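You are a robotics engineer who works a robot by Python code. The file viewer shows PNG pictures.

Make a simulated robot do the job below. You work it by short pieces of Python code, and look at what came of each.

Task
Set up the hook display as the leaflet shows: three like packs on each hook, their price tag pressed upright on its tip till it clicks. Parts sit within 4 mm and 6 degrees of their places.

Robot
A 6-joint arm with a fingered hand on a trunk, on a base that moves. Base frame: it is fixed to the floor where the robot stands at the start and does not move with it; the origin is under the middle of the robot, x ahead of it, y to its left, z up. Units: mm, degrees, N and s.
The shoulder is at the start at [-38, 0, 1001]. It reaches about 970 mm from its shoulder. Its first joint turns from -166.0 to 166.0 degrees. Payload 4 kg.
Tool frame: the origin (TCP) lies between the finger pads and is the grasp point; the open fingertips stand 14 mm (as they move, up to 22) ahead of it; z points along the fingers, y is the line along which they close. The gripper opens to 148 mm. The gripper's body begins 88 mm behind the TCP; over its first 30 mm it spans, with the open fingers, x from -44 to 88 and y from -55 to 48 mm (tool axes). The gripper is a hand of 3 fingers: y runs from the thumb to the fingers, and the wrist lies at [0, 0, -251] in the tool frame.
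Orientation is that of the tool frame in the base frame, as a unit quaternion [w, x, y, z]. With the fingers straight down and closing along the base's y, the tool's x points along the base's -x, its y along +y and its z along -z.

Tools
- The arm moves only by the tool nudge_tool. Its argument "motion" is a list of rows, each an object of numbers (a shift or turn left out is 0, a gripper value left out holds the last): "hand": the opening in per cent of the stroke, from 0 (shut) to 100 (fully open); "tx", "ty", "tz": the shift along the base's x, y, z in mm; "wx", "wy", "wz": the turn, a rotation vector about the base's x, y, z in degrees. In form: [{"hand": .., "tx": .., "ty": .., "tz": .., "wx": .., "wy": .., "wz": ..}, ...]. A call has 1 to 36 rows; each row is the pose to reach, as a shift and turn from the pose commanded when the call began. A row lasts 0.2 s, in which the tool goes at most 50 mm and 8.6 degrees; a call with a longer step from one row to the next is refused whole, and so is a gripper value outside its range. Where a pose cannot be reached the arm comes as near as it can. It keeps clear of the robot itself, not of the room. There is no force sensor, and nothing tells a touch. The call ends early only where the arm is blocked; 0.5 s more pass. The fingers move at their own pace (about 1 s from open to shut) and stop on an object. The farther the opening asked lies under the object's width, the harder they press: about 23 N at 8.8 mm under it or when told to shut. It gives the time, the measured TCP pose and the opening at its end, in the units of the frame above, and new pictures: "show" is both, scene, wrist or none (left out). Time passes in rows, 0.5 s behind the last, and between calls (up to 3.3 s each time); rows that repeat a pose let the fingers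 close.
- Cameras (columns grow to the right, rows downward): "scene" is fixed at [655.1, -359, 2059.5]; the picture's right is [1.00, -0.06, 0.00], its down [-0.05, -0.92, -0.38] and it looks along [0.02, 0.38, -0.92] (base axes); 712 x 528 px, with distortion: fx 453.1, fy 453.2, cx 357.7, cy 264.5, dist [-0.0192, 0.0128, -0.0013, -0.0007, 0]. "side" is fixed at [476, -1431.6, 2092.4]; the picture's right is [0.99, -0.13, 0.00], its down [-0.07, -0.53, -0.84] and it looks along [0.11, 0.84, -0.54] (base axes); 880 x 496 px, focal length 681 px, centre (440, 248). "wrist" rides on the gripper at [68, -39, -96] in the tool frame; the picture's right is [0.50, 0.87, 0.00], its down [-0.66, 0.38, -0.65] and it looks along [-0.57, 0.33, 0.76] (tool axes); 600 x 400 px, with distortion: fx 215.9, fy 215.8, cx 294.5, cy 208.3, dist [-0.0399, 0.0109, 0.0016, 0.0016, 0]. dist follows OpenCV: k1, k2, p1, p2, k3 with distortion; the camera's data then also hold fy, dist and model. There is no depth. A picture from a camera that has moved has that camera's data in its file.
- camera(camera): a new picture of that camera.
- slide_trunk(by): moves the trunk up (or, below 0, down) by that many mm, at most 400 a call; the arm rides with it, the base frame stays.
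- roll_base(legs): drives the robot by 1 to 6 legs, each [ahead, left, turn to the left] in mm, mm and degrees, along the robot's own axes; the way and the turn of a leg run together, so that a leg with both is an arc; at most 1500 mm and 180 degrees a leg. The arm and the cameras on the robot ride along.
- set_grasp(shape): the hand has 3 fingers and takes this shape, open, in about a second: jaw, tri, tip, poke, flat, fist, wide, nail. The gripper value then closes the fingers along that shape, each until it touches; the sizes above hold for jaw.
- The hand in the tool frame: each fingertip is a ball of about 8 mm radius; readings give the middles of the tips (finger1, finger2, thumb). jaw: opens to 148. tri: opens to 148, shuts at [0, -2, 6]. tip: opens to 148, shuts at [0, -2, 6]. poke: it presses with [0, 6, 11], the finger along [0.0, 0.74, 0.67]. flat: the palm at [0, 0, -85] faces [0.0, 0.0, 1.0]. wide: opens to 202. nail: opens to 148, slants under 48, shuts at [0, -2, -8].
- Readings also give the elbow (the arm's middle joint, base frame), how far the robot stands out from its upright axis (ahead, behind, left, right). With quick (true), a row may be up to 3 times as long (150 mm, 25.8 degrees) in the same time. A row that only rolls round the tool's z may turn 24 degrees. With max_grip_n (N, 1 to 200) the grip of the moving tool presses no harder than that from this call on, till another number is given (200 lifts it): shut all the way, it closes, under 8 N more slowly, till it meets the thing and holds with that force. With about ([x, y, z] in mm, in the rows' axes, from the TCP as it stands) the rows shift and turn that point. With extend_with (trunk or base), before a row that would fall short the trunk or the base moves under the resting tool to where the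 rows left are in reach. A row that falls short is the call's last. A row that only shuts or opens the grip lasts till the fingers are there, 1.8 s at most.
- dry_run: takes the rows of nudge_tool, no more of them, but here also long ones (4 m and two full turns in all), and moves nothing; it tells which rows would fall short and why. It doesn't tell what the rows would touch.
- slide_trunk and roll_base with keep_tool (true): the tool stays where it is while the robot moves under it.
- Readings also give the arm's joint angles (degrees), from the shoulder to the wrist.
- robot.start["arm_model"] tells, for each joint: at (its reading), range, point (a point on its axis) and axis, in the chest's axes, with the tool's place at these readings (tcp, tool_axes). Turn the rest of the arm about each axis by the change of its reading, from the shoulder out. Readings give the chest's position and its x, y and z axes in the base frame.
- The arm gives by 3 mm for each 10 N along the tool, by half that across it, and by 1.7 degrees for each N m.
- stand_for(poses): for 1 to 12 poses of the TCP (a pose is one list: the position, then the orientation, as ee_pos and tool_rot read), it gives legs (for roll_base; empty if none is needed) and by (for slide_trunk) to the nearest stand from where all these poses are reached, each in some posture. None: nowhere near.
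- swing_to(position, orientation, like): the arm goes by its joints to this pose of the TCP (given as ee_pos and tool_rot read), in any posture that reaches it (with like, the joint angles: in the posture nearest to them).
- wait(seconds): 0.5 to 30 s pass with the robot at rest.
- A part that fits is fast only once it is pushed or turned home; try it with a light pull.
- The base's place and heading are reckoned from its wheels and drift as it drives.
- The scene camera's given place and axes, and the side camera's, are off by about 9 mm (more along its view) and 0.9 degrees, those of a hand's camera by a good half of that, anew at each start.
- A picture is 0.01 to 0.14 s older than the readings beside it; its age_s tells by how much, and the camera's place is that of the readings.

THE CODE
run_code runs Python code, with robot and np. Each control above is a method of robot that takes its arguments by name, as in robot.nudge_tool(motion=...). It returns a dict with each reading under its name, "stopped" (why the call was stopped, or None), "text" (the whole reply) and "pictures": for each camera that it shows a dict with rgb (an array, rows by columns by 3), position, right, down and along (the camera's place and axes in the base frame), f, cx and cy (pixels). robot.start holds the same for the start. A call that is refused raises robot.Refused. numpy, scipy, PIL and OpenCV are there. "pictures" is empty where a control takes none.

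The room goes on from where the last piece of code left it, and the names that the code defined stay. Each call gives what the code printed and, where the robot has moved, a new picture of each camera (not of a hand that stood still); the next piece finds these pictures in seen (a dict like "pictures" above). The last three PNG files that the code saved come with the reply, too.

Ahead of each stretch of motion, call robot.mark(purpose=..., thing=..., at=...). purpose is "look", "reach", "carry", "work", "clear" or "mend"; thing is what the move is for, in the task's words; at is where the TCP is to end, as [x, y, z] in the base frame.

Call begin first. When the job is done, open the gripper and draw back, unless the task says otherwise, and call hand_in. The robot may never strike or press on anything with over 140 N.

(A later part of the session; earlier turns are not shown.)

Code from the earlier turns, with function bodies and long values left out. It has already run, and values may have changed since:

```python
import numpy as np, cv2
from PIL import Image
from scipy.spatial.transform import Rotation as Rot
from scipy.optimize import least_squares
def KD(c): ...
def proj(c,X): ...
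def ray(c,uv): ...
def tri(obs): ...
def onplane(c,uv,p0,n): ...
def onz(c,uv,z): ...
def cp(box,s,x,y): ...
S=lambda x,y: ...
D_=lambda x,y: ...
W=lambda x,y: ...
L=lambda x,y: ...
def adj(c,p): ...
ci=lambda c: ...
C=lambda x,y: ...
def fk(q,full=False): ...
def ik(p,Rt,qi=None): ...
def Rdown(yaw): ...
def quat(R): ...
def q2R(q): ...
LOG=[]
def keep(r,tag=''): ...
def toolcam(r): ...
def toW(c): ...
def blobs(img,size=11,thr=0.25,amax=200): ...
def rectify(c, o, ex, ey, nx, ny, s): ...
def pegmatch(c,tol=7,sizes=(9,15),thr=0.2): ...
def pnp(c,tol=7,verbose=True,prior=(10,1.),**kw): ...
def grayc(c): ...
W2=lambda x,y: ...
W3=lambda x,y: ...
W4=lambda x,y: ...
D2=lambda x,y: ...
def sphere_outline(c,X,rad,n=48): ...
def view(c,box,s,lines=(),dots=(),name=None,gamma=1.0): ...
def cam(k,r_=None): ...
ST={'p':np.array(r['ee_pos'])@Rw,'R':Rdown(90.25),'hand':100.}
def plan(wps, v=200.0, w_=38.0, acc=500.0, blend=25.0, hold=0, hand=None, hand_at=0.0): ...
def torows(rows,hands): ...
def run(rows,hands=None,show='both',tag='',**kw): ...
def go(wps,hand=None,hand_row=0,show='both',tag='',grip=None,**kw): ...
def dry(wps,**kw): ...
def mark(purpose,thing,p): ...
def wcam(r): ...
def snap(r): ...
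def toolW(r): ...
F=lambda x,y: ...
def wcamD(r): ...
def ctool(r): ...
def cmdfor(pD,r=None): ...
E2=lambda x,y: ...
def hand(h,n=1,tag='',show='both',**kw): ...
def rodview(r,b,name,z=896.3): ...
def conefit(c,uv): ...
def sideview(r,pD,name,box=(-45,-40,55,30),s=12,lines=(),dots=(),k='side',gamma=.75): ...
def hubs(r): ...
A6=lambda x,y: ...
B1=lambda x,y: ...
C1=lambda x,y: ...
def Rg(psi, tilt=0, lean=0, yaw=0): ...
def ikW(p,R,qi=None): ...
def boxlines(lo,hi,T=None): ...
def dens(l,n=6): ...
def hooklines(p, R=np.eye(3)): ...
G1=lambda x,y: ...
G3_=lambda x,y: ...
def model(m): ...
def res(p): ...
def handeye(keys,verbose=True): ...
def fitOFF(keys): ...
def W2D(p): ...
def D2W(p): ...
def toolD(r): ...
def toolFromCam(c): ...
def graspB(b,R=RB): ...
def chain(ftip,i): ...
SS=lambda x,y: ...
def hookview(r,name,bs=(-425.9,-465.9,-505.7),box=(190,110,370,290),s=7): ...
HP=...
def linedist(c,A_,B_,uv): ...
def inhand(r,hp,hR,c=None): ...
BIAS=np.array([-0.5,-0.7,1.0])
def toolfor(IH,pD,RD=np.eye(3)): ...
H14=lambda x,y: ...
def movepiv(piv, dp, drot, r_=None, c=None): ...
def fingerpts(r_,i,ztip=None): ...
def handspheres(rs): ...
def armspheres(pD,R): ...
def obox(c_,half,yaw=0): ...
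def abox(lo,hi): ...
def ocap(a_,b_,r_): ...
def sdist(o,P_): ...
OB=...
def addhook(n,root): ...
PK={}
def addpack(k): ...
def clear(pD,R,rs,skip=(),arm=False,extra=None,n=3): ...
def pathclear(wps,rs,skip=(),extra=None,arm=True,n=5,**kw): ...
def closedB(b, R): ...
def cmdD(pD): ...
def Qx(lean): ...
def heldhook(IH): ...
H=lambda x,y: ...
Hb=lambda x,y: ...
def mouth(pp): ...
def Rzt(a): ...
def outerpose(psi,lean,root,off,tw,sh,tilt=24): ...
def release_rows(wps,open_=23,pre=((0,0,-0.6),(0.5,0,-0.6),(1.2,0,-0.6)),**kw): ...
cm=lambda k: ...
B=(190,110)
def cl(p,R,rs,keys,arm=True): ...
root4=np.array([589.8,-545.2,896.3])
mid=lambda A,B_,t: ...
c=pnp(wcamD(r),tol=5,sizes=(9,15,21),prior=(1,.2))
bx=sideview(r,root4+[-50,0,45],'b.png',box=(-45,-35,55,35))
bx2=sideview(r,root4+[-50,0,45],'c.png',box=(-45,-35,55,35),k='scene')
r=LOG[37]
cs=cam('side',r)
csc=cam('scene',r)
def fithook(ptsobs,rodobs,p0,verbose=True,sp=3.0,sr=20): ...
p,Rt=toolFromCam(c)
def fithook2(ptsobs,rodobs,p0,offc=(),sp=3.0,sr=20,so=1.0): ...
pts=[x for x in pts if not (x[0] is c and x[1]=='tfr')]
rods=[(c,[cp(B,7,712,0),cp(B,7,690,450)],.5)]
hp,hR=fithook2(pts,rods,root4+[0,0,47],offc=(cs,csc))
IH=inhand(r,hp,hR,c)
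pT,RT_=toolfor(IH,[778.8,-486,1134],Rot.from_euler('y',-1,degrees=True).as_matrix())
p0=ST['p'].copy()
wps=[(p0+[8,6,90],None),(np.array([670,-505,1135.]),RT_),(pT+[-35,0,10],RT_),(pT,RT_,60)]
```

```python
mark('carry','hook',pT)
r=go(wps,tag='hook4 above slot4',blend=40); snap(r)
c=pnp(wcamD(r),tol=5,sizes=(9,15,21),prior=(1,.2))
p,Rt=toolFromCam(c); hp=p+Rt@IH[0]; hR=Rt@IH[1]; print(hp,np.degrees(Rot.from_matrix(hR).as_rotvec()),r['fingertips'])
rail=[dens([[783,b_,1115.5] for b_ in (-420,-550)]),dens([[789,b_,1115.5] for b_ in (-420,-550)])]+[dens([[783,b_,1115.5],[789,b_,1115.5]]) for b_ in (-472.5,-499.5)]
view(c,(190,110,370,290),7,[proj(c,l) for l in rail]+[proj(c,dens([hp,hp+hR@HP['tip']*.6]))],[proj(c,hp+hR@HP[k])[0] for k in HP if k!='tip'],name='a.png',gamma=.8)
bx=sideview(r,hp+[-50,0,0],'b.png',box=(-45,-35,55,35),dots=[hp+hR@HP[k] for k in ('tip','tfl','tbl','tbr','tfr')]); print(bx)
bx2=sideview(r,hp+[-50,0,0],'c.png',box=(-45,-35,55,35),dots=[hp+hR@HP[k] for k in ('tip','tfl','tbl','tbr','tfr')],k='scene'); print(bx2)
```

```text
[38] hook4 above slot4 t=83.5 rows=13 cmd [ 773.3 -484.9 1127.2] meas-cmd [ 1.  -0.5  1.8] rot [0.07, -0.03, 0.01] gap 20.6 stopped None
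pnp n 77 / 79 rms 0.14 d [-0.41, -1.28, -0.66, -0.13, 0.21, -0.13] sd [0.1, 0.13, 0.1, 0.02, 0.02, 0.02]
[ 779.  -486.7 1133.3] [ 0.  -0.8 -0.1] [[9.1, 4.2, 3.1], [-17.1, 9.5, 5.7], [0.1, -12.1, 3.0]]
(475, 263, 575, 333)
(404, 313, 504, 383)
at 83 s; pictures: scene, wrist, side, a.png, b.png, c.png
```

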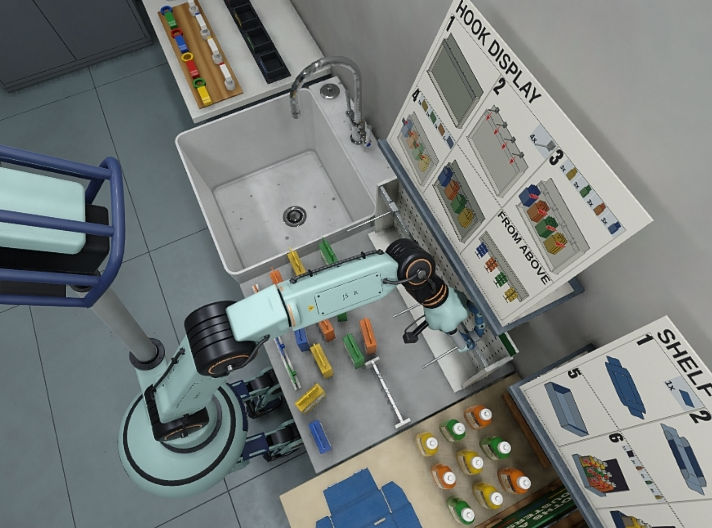

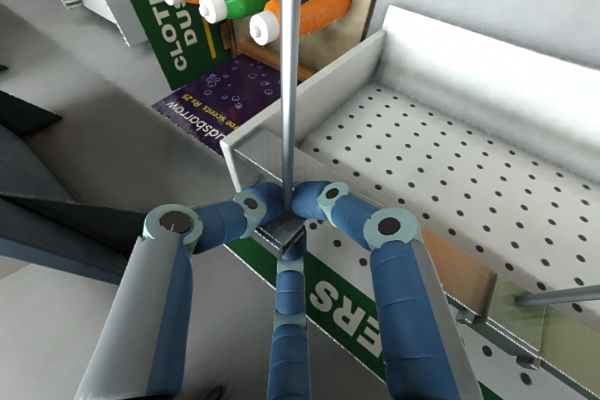

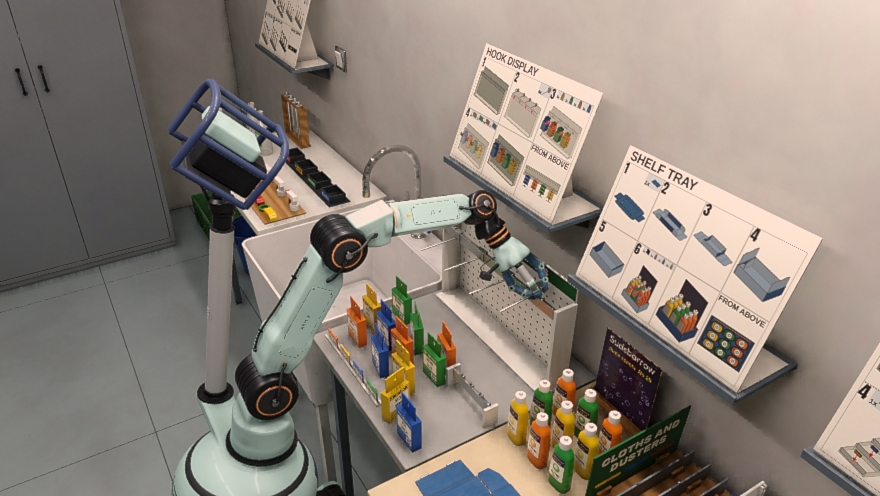

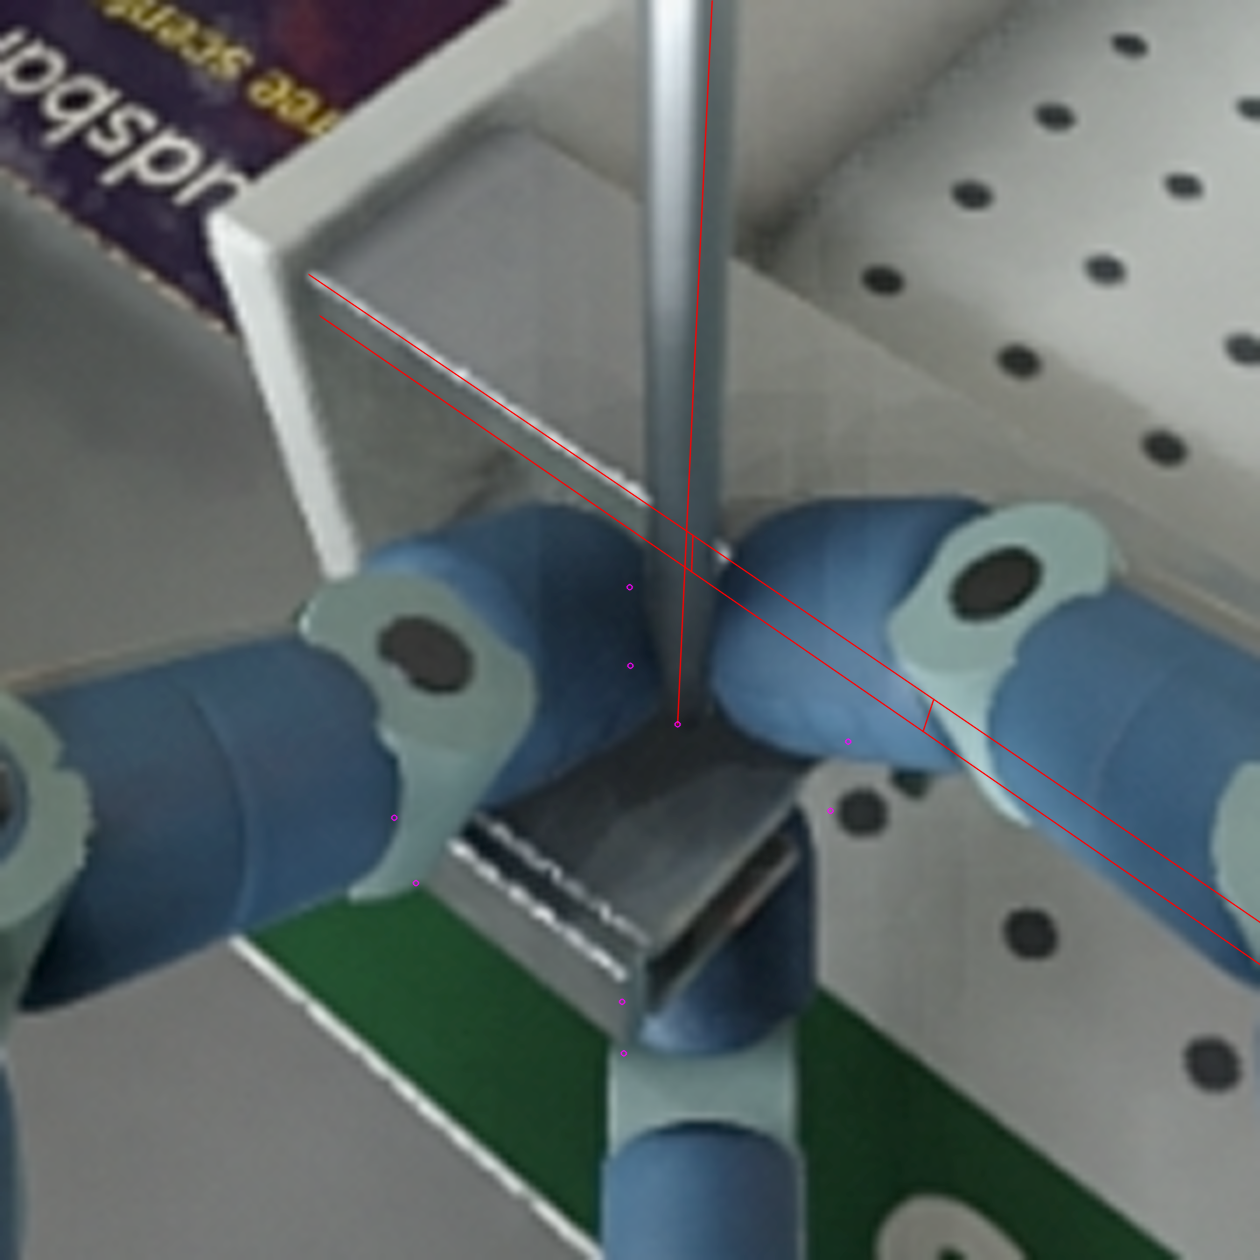

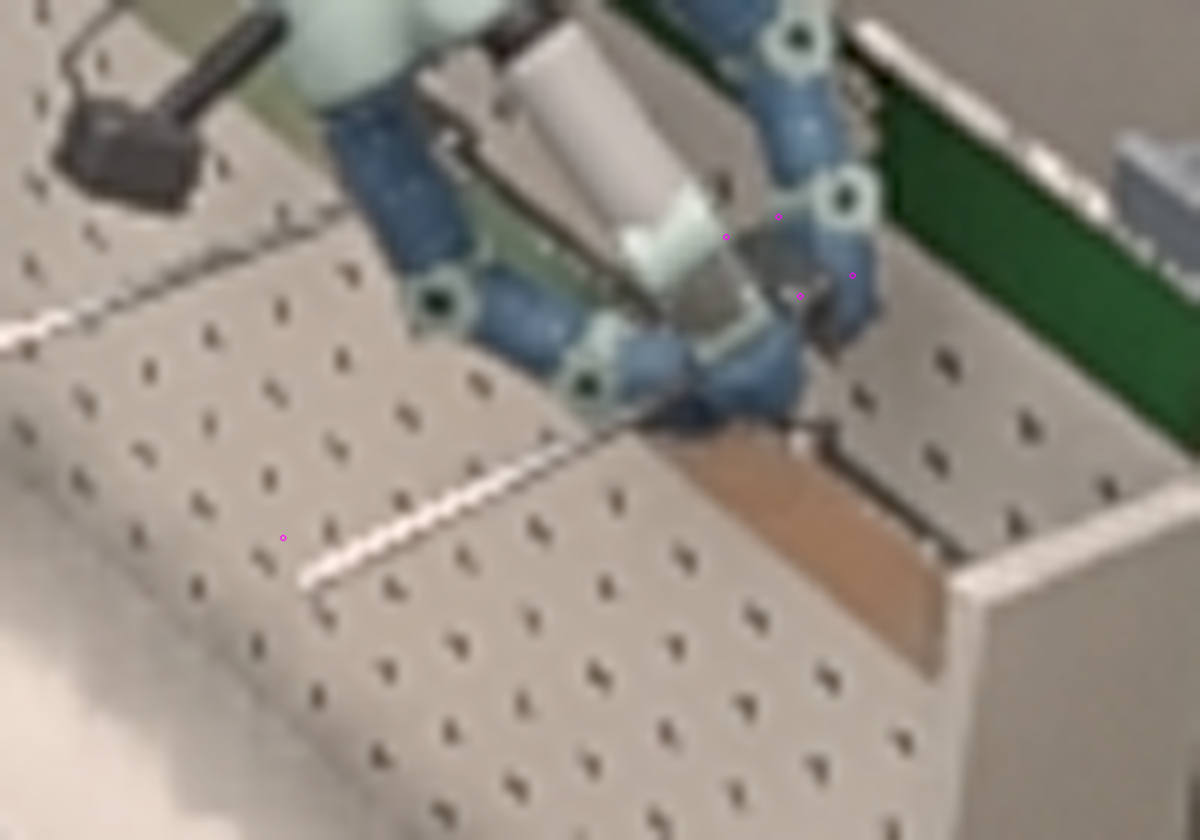

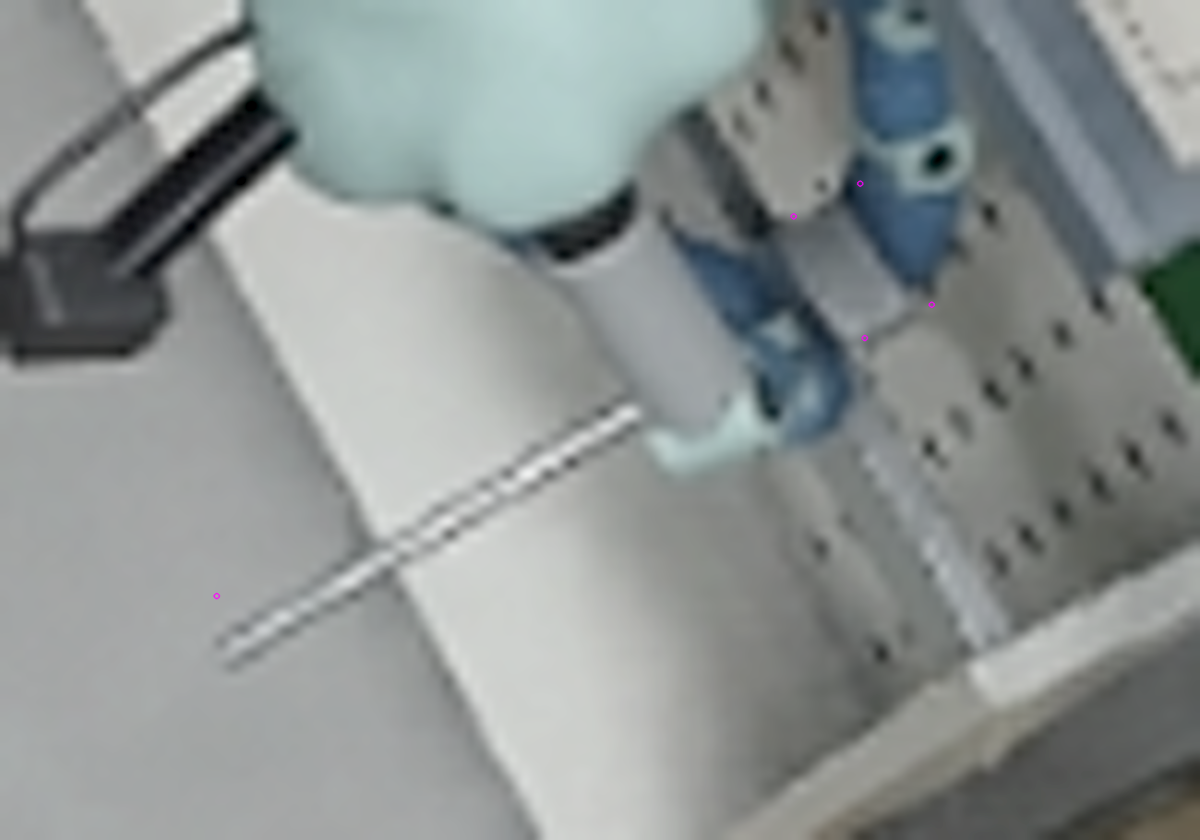

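```python
r=LOG[38]; cs=cam('side',r); csc=cam('scene',r)
pts=[(cs,'tip',cp(bx,12,298,588),.5),(csc,'tip',cp(bx2,12,222,660),.5),(csc,'tfr',cp(bx2,12,858,345),.8),(csc,'tfl',cp(bx2,12,782,228),1.)]
pts+=[(c,'tfl',cp(B,7,634,986),.5),(c,'tbl',cp(B,7,632,1052),1.),(c,'root',cp(B,7,682,705),1.5)]
rods=[(c,[cp(B,7,690,0),cp(B,7,682,450)],.5),(cs,[cp(bx,12,560,452)],.5),(csc,[cp(bx2,12,630,412)],.5)]
hp,hR=fithook2(pts,rods,hp,offc=(cs,csc),so=.6,sp=1.5)
IH=inhand(r,hp,hR,c); print(IH[0]); print('tips in hook',(p+np.array(r['fingertips'])@Rt.T-hp)@hR)
HL=[dens([hp+hR@HP[a_],hp+hR@HP[b_]]) for a_,b_ in (('tfl','tfr'),('tfl','tbl'),('tbl','tbr'),('tfl','bfl'))]+[dens([hp+hR@HP['tbl'],hp+hR@[13.3,11.8,3],hp+hR@[14.9,11.8,0]])]+[dens([hp,hp+hR@HP['tip']*.6])]
view(c,(245,190,325,270),15,[proj(c,l) for l in HL],[],name='a.png',gamma=.7)
view(c,(245,190,325,270),15,[],[],name='b.png',gamma=.7)
m=hp+hR@[6.9,0,0]; print('mouth',m)
rv=np.degrees(Rot.from_matrix(hR).as_rotvec())
for f in (0,.5,1):
    for dz in (0,-10,-36):
        pn,Rn=movepiv(m,np.array([786.3,-486,m[2]+dz])-m,-f*(rv-[0,-1,0]),c=c)
        print(f,dz,[x for x in clear(W2D(pn)+BIAS,Rn,[12,20,13],arm=True,n=6) if x[1] in('shelf','leaflet','panel','rail')])
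```

```text
hook [ 777.7 -486.8 1133.1] rot [-2.  -4.2  3.6] off [-0.1 -0.  -0.1  0.6] sd [1.1 0.4 0.4 1.2 0.7 0.6] res [ 0.2  0.   1.  -1.  -0.6  0.1 -0.8  0.1 -0.3 -0.4  0.6  0.2 -0.4  0.9  0.  -0.   0.1 -0.5]
[-1.3 -1.6  1. ]
tips in hook [[-5.8  6.  -8.6]
 [19.7  2.1 -1.3]
 [-5.4 -9.1  2.2]]
mouth [ 784.5 -486.4 1133.6]
0 0 [(3.6, 'rail', 'f1'), (13.7, 'shelf', 'roll'), (15.6, 'panel', 'f2'), (23.4, 'leaflet', 'wrist')]
0 -10 [(1.3, 'rail', 'f1'), (14.2, 'panel', 'f2'), (15.5, 'shelf', 'wrist'), (24.0, 'leaflet', 'wrist')]
0 -36 [(0.6, 'rail', 'th'), (14.0, 'panel', 'f2'), (16.5, 'shelf', 'wrist'), (31.6, 'leaflet', 'wrist')]
0.5 0 [(4.0, 'rail', 'f1'), (4.4, 'shelf', 'roll'), (13.7, 'panel', 'f2'), (14.1, 'leaflet', 'wrist')]
0.5 -10 [(1.4, 'rail', 'f1'), (6.2, 'shelf', 'wrist'), (11.9, 'panel', 'f2'), (14.2, 'leaflet', 'wrist')]
0.5 -36 [(0.9, 'rail', 'th'), (6.4, 'shelf', 'wrist'), (11.7, 'panel', 'f2'), (21.4, 'leaflet', 'wrist')]
1 0 [(-4.9, 'shelf', 'roll'), (4.4, 'rail', 'f1'), (5.0, 'leaflet', 'wrist'), (11.9, 'panel', 'f2')]
1 -10 [(-3.2, 'shelf', 'wrist'), (1.4, 'rail', 'f1'), (4.4, 'leaflet', 'wrist'), (9.6, 'panel', 'f2')]
1 -36 [(-3.6, 'shelf', 'wrist'), (1.1, 'rail', 'th'), (9.4, 'panel', 'f2'), (11.2, 'leaflet', 'wrist')]
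at 83 s; pictures: a.png, b.png
```

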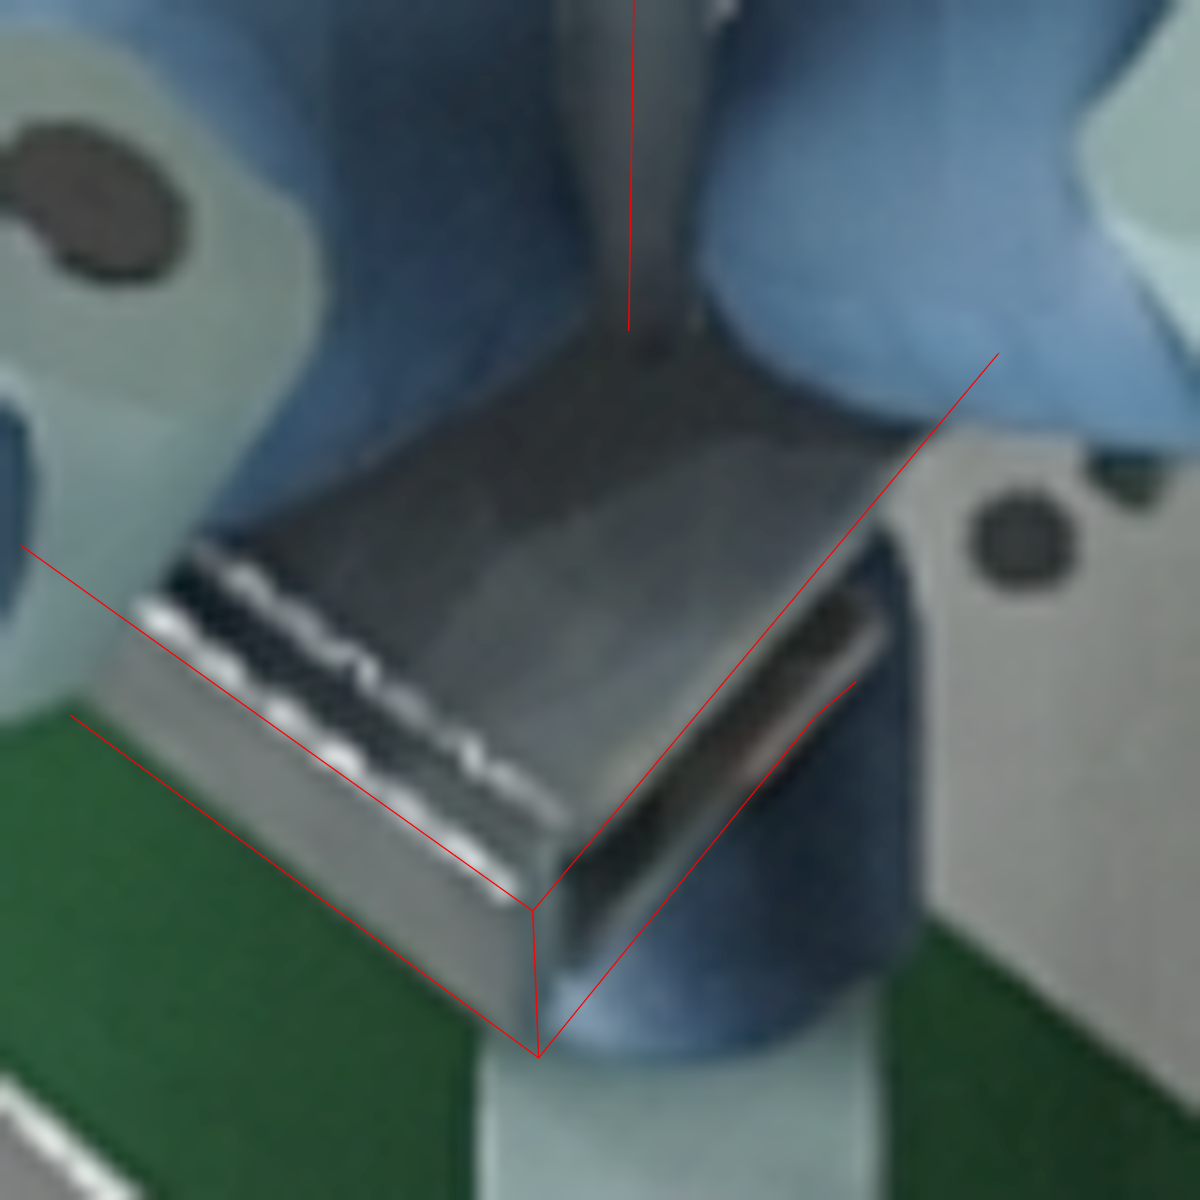

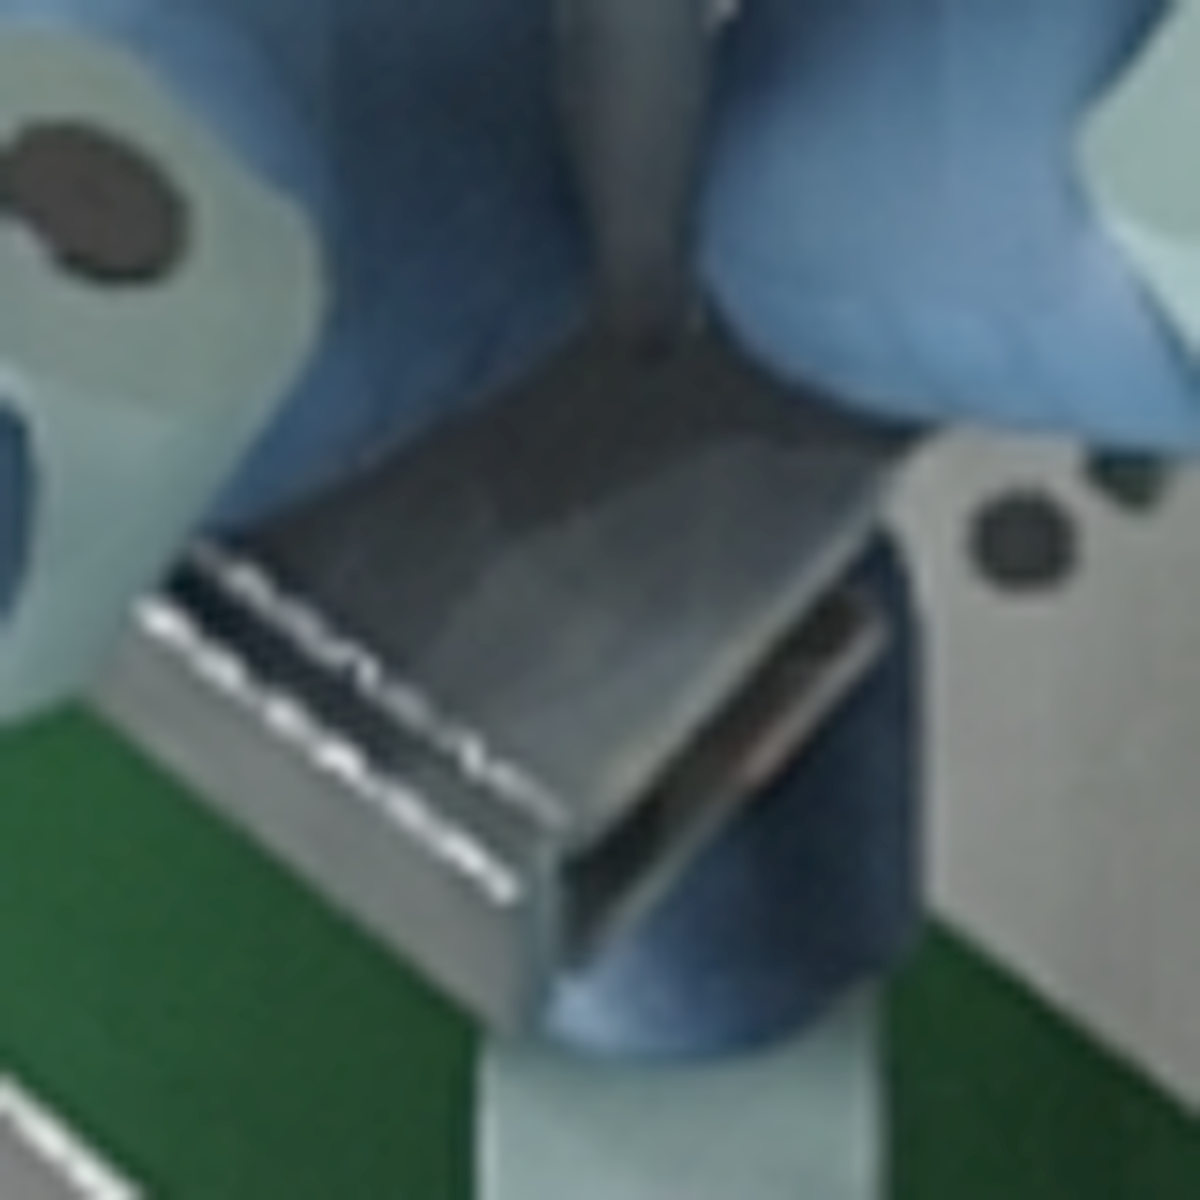

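```python
hp=hp+[0.3,0,0]
print('tips D',p+np.array(r['fingertips'])@Rt.T)
p1,R1=movepiv(hp,np.array([778.6,-486,1127.])-hp,[1.5,1.5,-2.4],c=c)
p2,R2=movepiv(hp,np.array([779.4,-486,1096.6])-hp,[2,2.0,-2.8],c=c)
print(p1-ST['p'],p2-p1, clear(W2D(p2)+BIAS,R2,[12,20,13],arm=True,n=4))
mark('carry','hook',p2)
r=go([(p1,R1,20),(p2,R2,25)],tag='hook4 seated',blend=2); snap(r)
c=pnp(wcamD(r),tol=5,sizes=(9,15,21),prior=(1,.2))
p,Rt=toolFromCam(c); hp=p+Rt@IH[0]; hR=Rt@IH[1]; print(hp,np.degrees(Rot.from_matrix(hR).as_rotvec()),r['fingertips'])
view(c,(190,110,370,290),7,[proj(c,l) for l in rail+[dens(x) for x in hooklines([779.5,-486,1097.3])]],[],name='a.png',gamma=.8)
bx=sideview(r,hp+[-50,0,0],'b.png',box=(-45,-35,55,35),dots=[[663,-486,1096],[663,-366,1096]]); print(bx)
```

```text
tips D [[ 772.1 -481.5 1123.9]
 [ 797.2 -483.5 1133.2]
 [ 772.7 -496.2 1135.3]]
[ 0.7  0.9 -6.1] [  0.8   0.  -30.4] [(1.3, 'rail', 'th'), (3.0, 'shelf', 'wrist'), (11.1, 'panel', 'f2'), (17.7, 'leaflet', 'wrist')]
[39] hook4 seated t=86.2 rows=11 cmd [ 774.8 -484.  1090.7] meas-cmd [ 0.  -1.1  1.1] rot [-0.06, -0.33, -0.1] gap 22.7 stopped None
pnp n 69 / 73 rms 0.11 d [0.13, -1.17, 0.21, -0.08, 0.2, -0.12] sd [0.11, 0.13, 0.11, 0.02, 0.03, 0.02]
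[ 779.4 -486.3 1097.8] [-0.2 -2.6  0.7] [[9.1, 4.2, 3.1], [-17.0, 9.1, 4.8], [0.3, -12.2, 2.1]]
(474, 274, 574, 344)
at 86 s; pictures: scene, wrist, side, a.png, b.png
```

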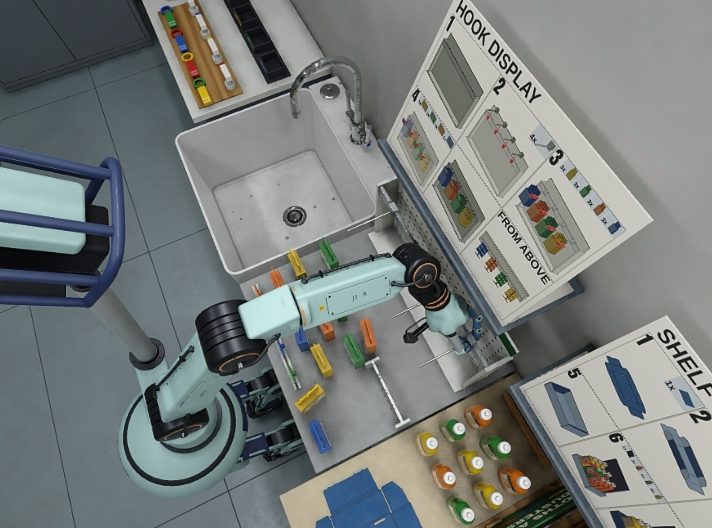

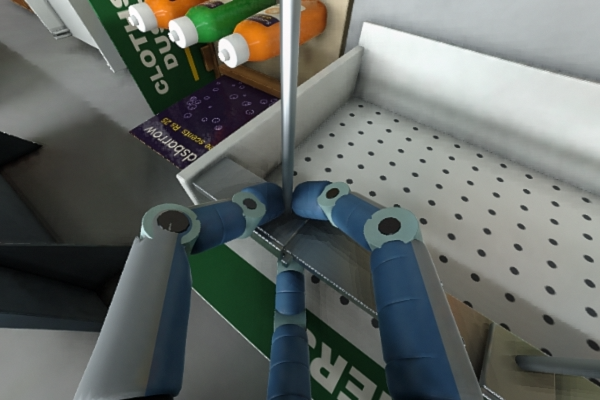

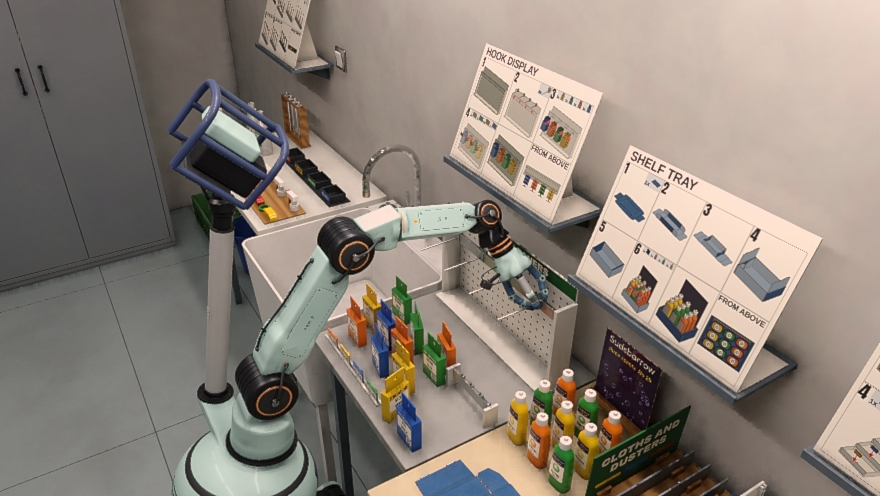

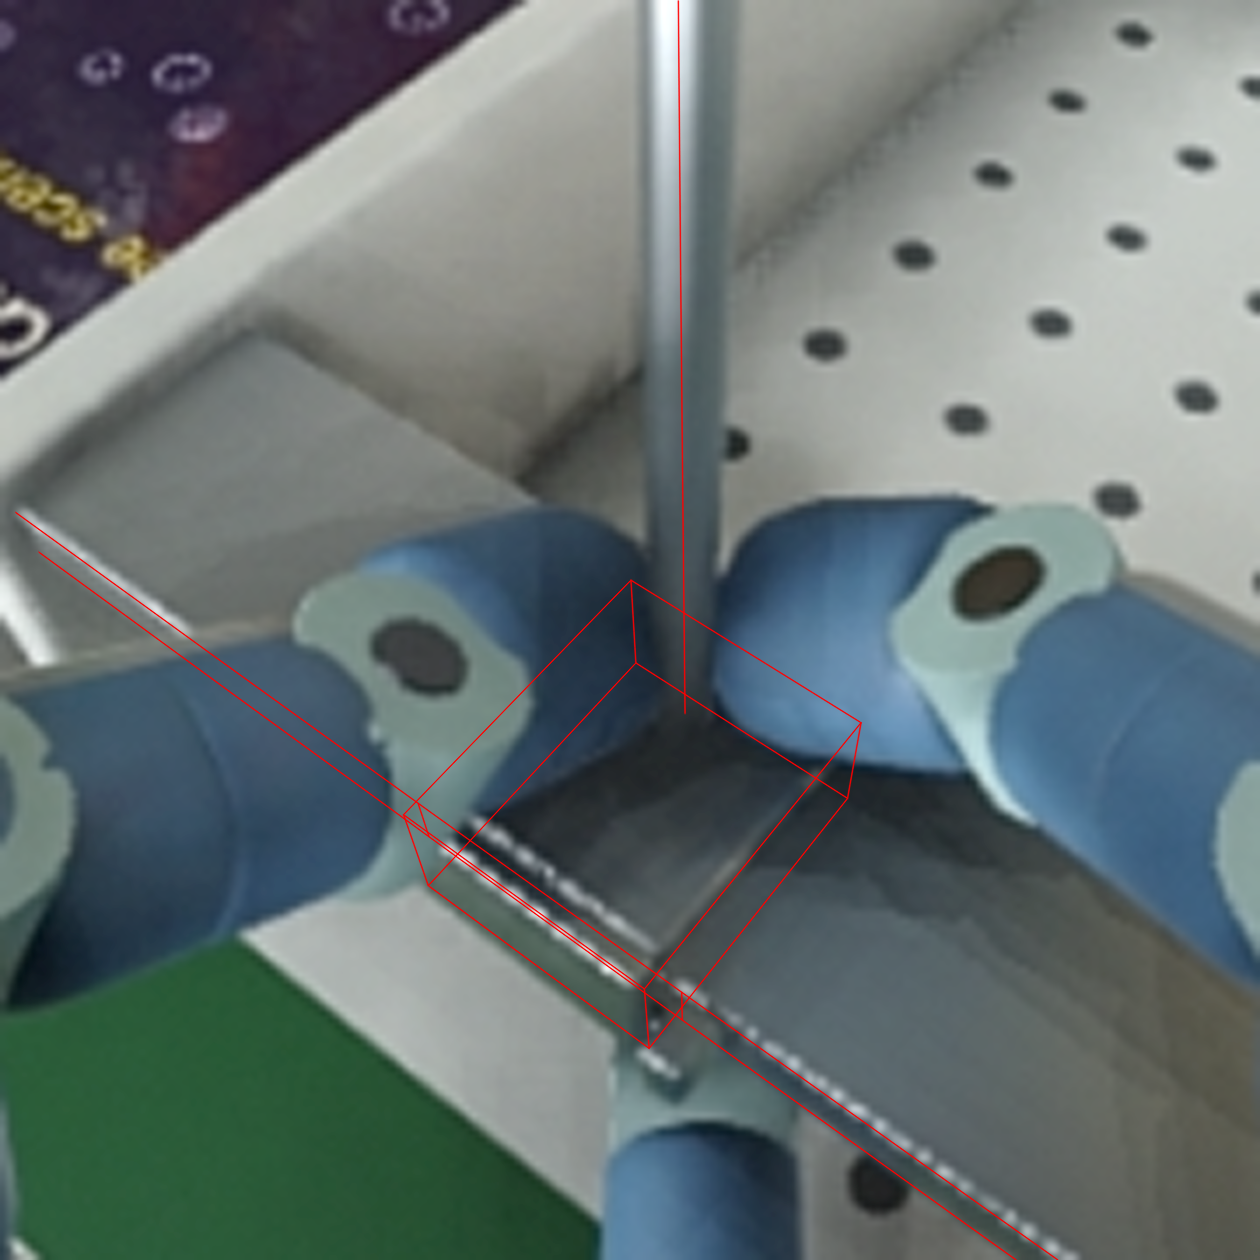

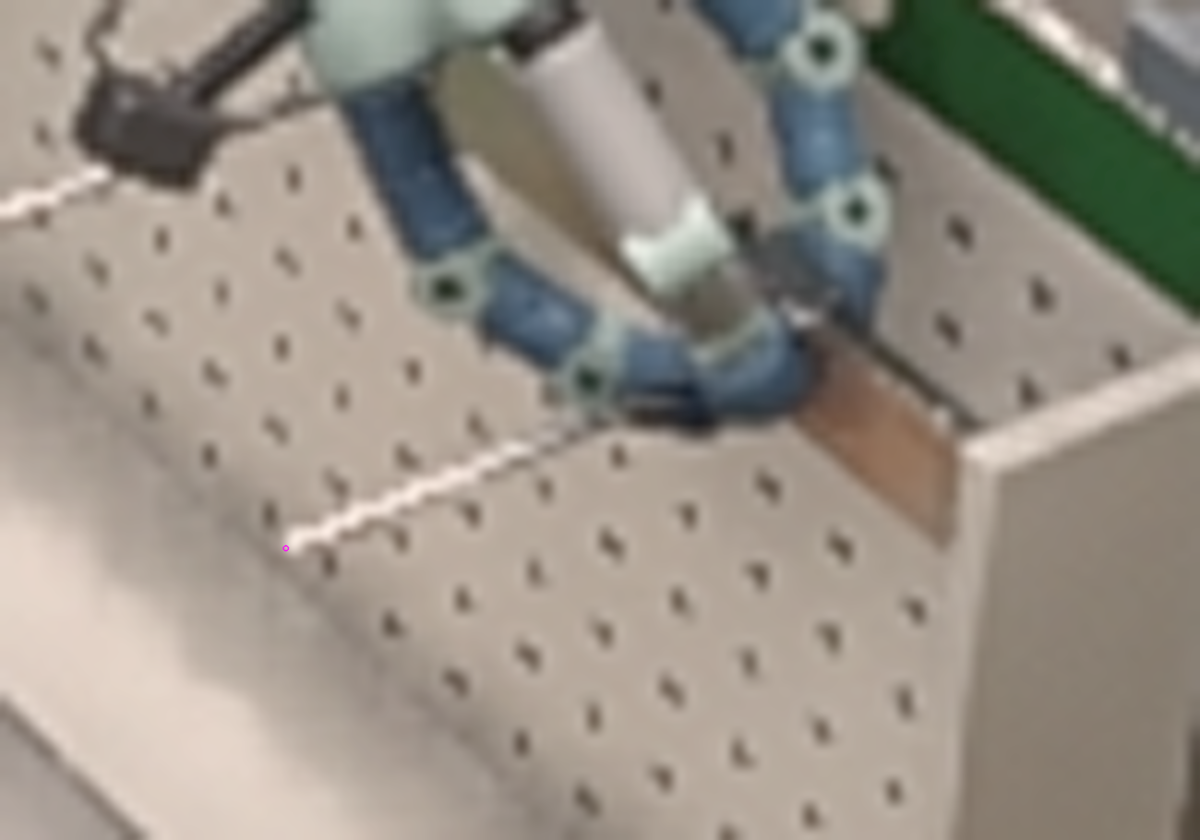

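```python
addhook('D4',[779.5,-486,1097.3])
print(PK)
c30=pnp(wcamD(LOG[30]),tol=5,sizes=(9,15,21),prior=(1,.2))
def packlines(k):
    c_,yw=PK[k]; Rz_=Rot.from_euler('z',yw,degrees=True).as_matrix(); o=np.array([c_[0],c_[1],0])
    L=[]
    for (hx,hy,z0,z1) in ((12.5,36,854,949),(1.5,29,949,988.7)):
        for z in (z0,z1): L.append(dens(np.array([[-hx,-hy,z],[hx,-hy,z],[hx,hy,z],[-hx,hy,z],[-hx,-hy,z]])@Rz_.T+o))
        for sx in (-1,1):
            for sy in (-1,1): L.append(dens(np.array([[sx*hx,sy*hy,z0],[sx*hx,sy*hy,z1]])@Rz_.T+o))
    return L
view(c30,(0,0,300,300),4,[proj(c30,l) for k in ('O3','G3','Y2') for l in packlines(k)],name='a.png')
view(c30,(0,0,300,300),4,name='b.png')
```

```text
{'O1': [array([ 459.8, -117.3,  988.7]), np.float64(-1.1167733077129707)], 'Y1': [array([524.7, -87. , 988.7]), np.float64(-0.10737166673703585)], 'G1': [array([614.6, -95. , 988.7]), np.float64(1.0746870458235174)], 'B1': [array([ 526.4, -170.9,  988.7]), np.float64(-1.0371673992597275)], 'G2': [array([ 589.5, -225.8,  988.7]), np.float64(-19.716064567558437)], 'O2': [array([ 525.3, -258.7,  988.7]), np.float64(3.200482962388044)], 'B2': [array([ 461.4, -257.7,  988.7]), np.float64(-8.006788443996427)], 'O3': [array([ 613.8, -339.8,  988.7]), np.float64(-11.783154789515102)], 'G3': [array([ 563.4, -357.7,  988.7]), np.float64(2.004682415641687)], 'Y2': [array([ 480.6, -345.9,  988.7]), np.float64(2.1088430849167232)], 'Y3': [array([ 415.3, -427.9,  988.7]), np.float64(103.99875815921474)], 'B3': [array([ 404.1, -507.1,  988.7]), np.float64(0.35247058019503485)]}
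pnp n 8 / 8 rms 0.06 d [-0.09, 0.57, -1.22, -0.01, 0.03, -0.02] sd [0.55, 0.72, 0.63, 0.08, 0.14, 0.11]
at 86 s; pictures: a.png, b.png
```

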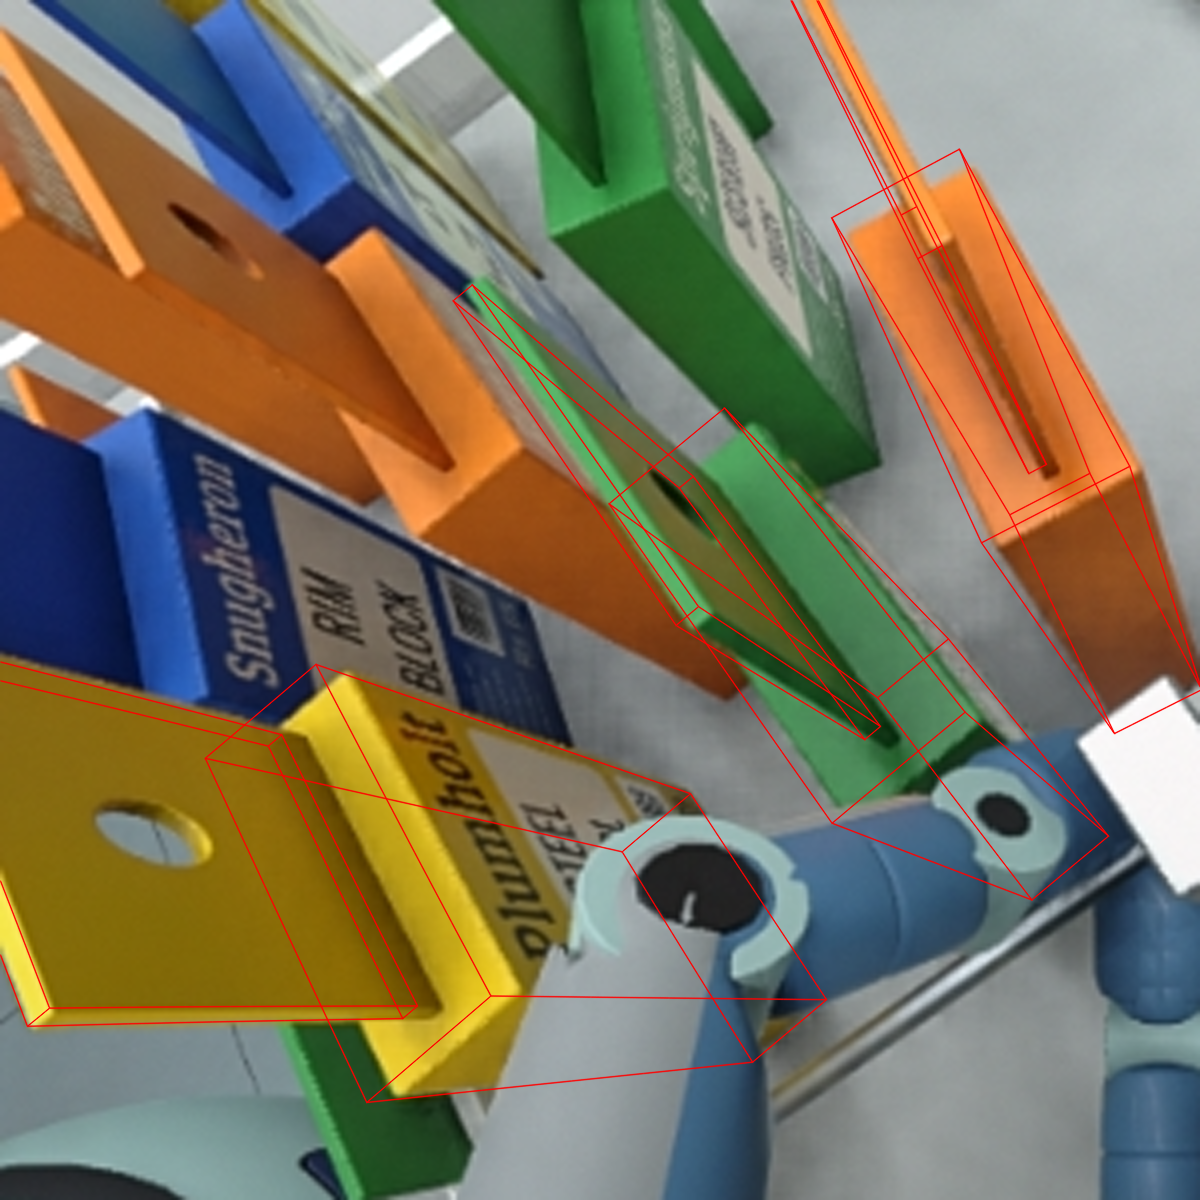

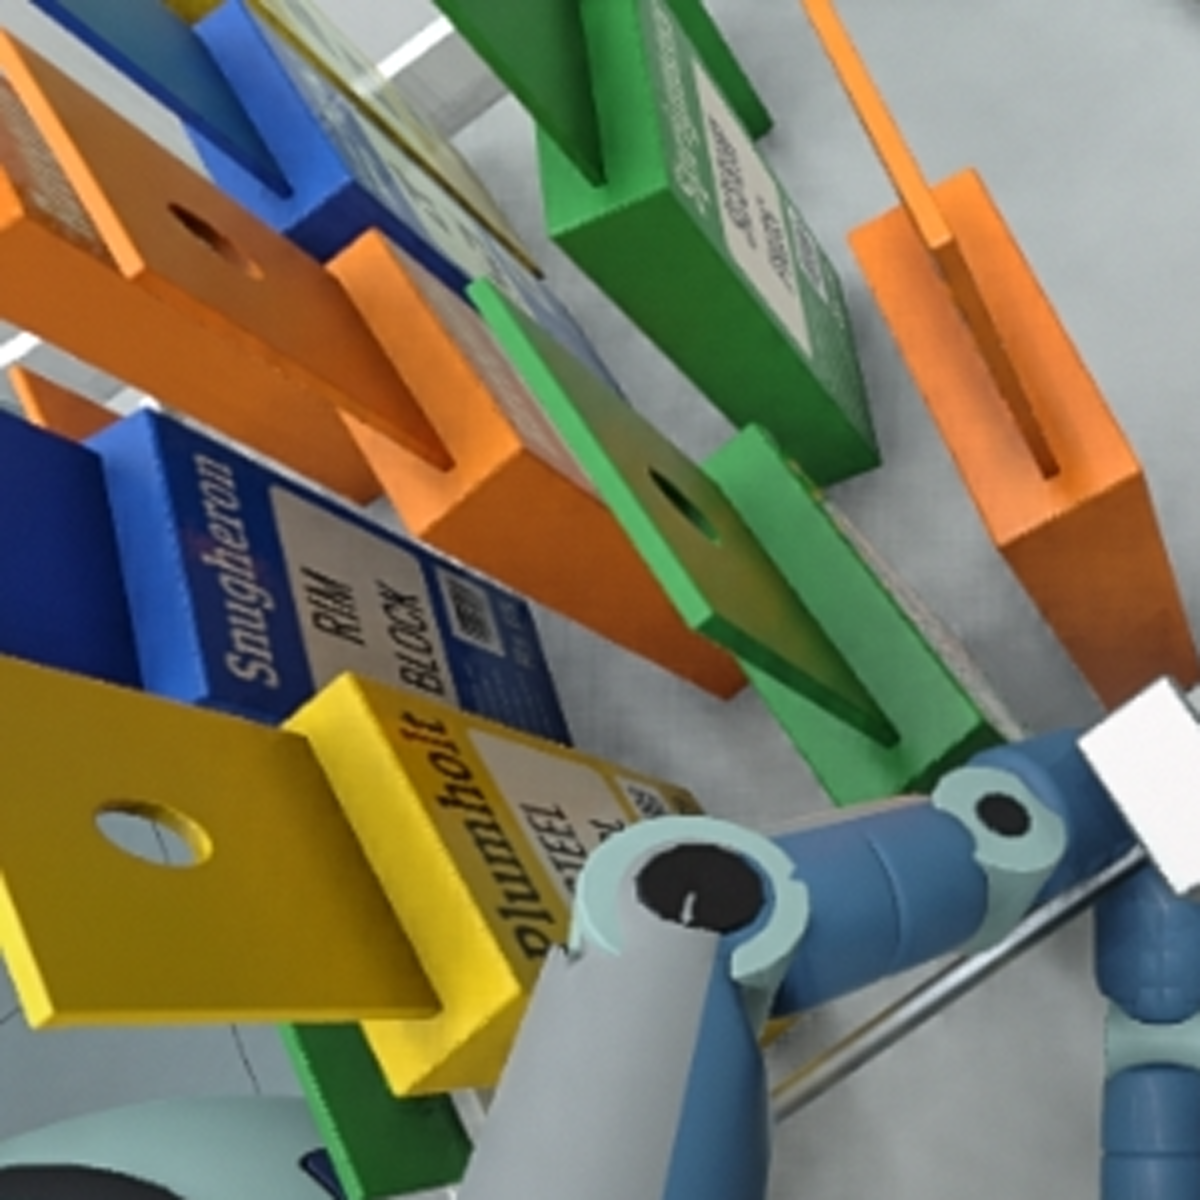

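```python
obs={'O3':{'Bfr':(1003,548),'Bbr':(1141,470),'Bfl':(850,237),'Bbl':(974,168),'Tfr':(930,250),'Tbr':(951,240),'Ufr':(1045,480),'Ubr':(1059,472)},
'G3':{'Tfr':(697,632),'Tbr':(715,615),'Tfl':(468,290),'Tbl':(482,277),'Ubr':(899,738),'Bbl':(757,423),'Bbr':(984,722)},
'Y2':{'Tfr':(30,1030),'Tbr':(52,1013),'Ubr':(441,1005),'Bbl':(352,672),'Bbr':(519,993),'Bfr':(395,1097)},
'G2':{'Bfr':(553,238),'Bbr':(668,187),'Zbr':(880,463),'Ubr':(605,182)},
'O2':{'Bfr':(420,540),'Bbr':(521,448),'Bbl':(376,230),'Zfr':(728,703),'Ubr':(455,465),'Tbr':(143,270),'Tfr':(128,280),'Tbl':(8,32)}}
def ppt(name,d):
    hx,hy,zb,tx,ty,zt=d; sx=-1 if name[1]=='f' else 1; sy=1 if name[2]=='l' else -1
    return np.array({'B':[sx*hx,sy*hy,zb],'Z':[sx*hx,sy*hy,854],'T':[sx*tx,sy*ty,zt],'U':[sx*tx,sy*ty,zb]}[name[0]])
ks=list(obs)
def res(x):
    o=[]
    for i,k in enumerate(ks):
        dx=x[6+3*i:9+3*i]; Rz_=Rot.from_euler('z',PK[k][1]+dx[2],degrees=True).as_matrix()
        for n,uv in obs[k].items(): o+=list((proj(c30,np.array([PK[k][0][0]+dx[0],PK[k][0][1]+dx[1],0])+Rz_@ppt(n,x[:6]))[0]-cp((0,0),4,*uv))/.5)
    return np.r_[o,x[6:]/1.5]
s=least_squares(res,np.r_[12,35,946,1.5,29,988.7,np.zeros(15)],loss='soft_l1'); print(s.x[:6].round(2).tolist(),s.x[6:].reshape(-1,3),np.sqrt(np.diag(np.linalg.inv(s.jac.T@s.jac)))[:6].round(2).tolist(),abs(s.fun).max())
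dm=s.x[:6]
i=ks.index('Y2'); dx=s.x[6+3*i:9+3*i]; Rz_=Rot.from_euler('z',PK['Y2'][1]+dx[2],degrees=True).as_matrix(); o=np.array([PK['Y2'][0][0]+dx[0],PK['Y2'][0][1]+dx[1],0])
im=rectify(c30,o+Rz_@[dm[3],-35,995],Rz_[:,1],[0,0,-1],70,60,15)
for v in range(0,70,5): im[:12,v*15]=255
for v in range(0,60,5): im[v*15,:12]=255
Image.fromarray(im).save('a.png')
```

```text
[12.72, 35.78, 943.74, 1.28, 29.63, 988.07] [[ 1.6  1.3  0.4]
 [ 1.3 -0.5 -1. ]
 [-0.1  0.6 -1. ]
 [-0.   1.1  0.6]
 [ 0.4  0.7 -1.4]] [0.14, 0.19, 0.37, 0.1, 0.21, 0.24] 3.2300198377988067
at 86 s; pictures: a.png
```

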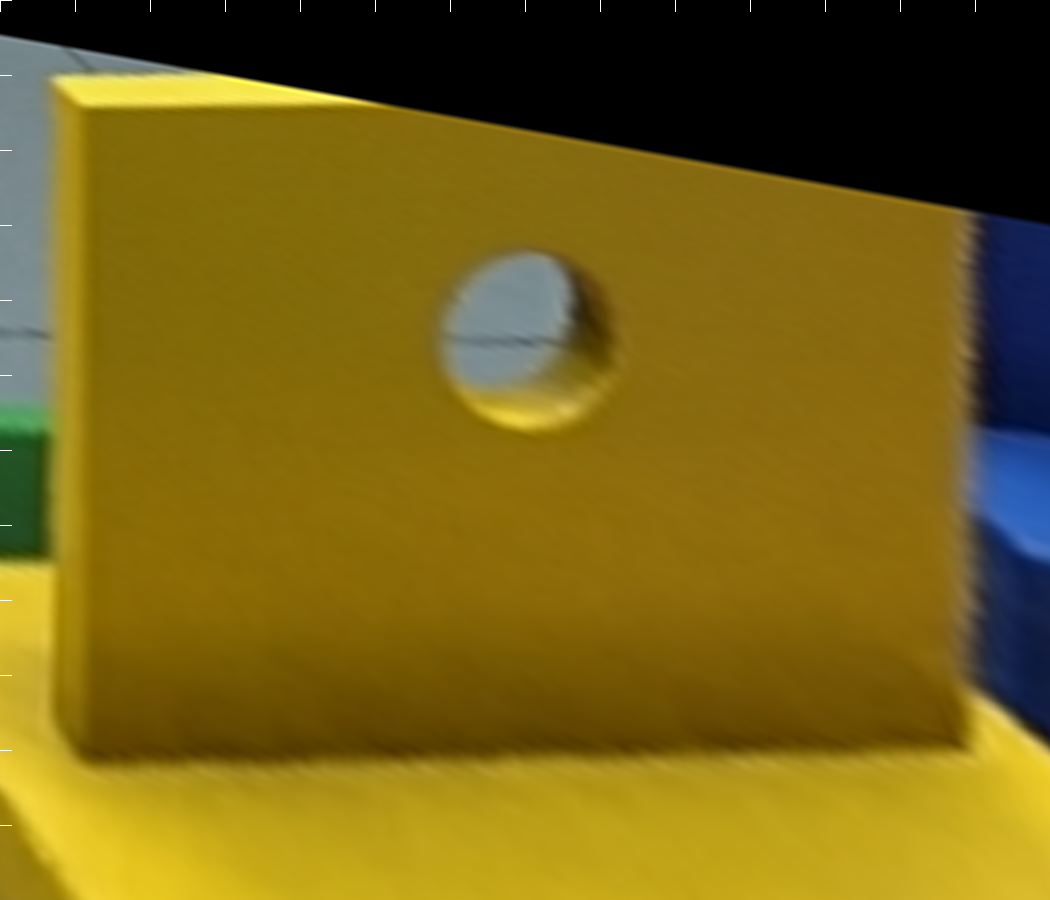

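```python
import time
def stack(k):
    ims=[l['pictures'][k]['rgb'].astype(np.float32) for l in LOG if k in l['pictures']]; print(k,len(ims)); return np.median(np.array(ims),0)
SC=cam('scene',LOG[39]); SC['rgb']=stack('scene'); SD=cam('side',LOG[39]); SD['rgb']=stack('side')
o=OB['leaflet']; ez=o[3][:,2]; 
def lrect(c,b0,h0,nb,nh,s): 
    return rectify(c,o[1]+np.array([0,b0,0])+ez*h0,[0,-1,0],-ez,nb,nh,s)
A_=lrect(SC,225,165,450,330,2.6); B_=lrect(SD,225,165,450,330,2.6)
Image.fromarray(np.clip(A_,0,255).astype(np.uint8)).save('a.png'); Image.fromarray(np.clip(B_,0,255).astype(np.uint8)).save('b.png')
```

```text
scene 39
side 36
at 86 s; pictures: a.png, b.png
```

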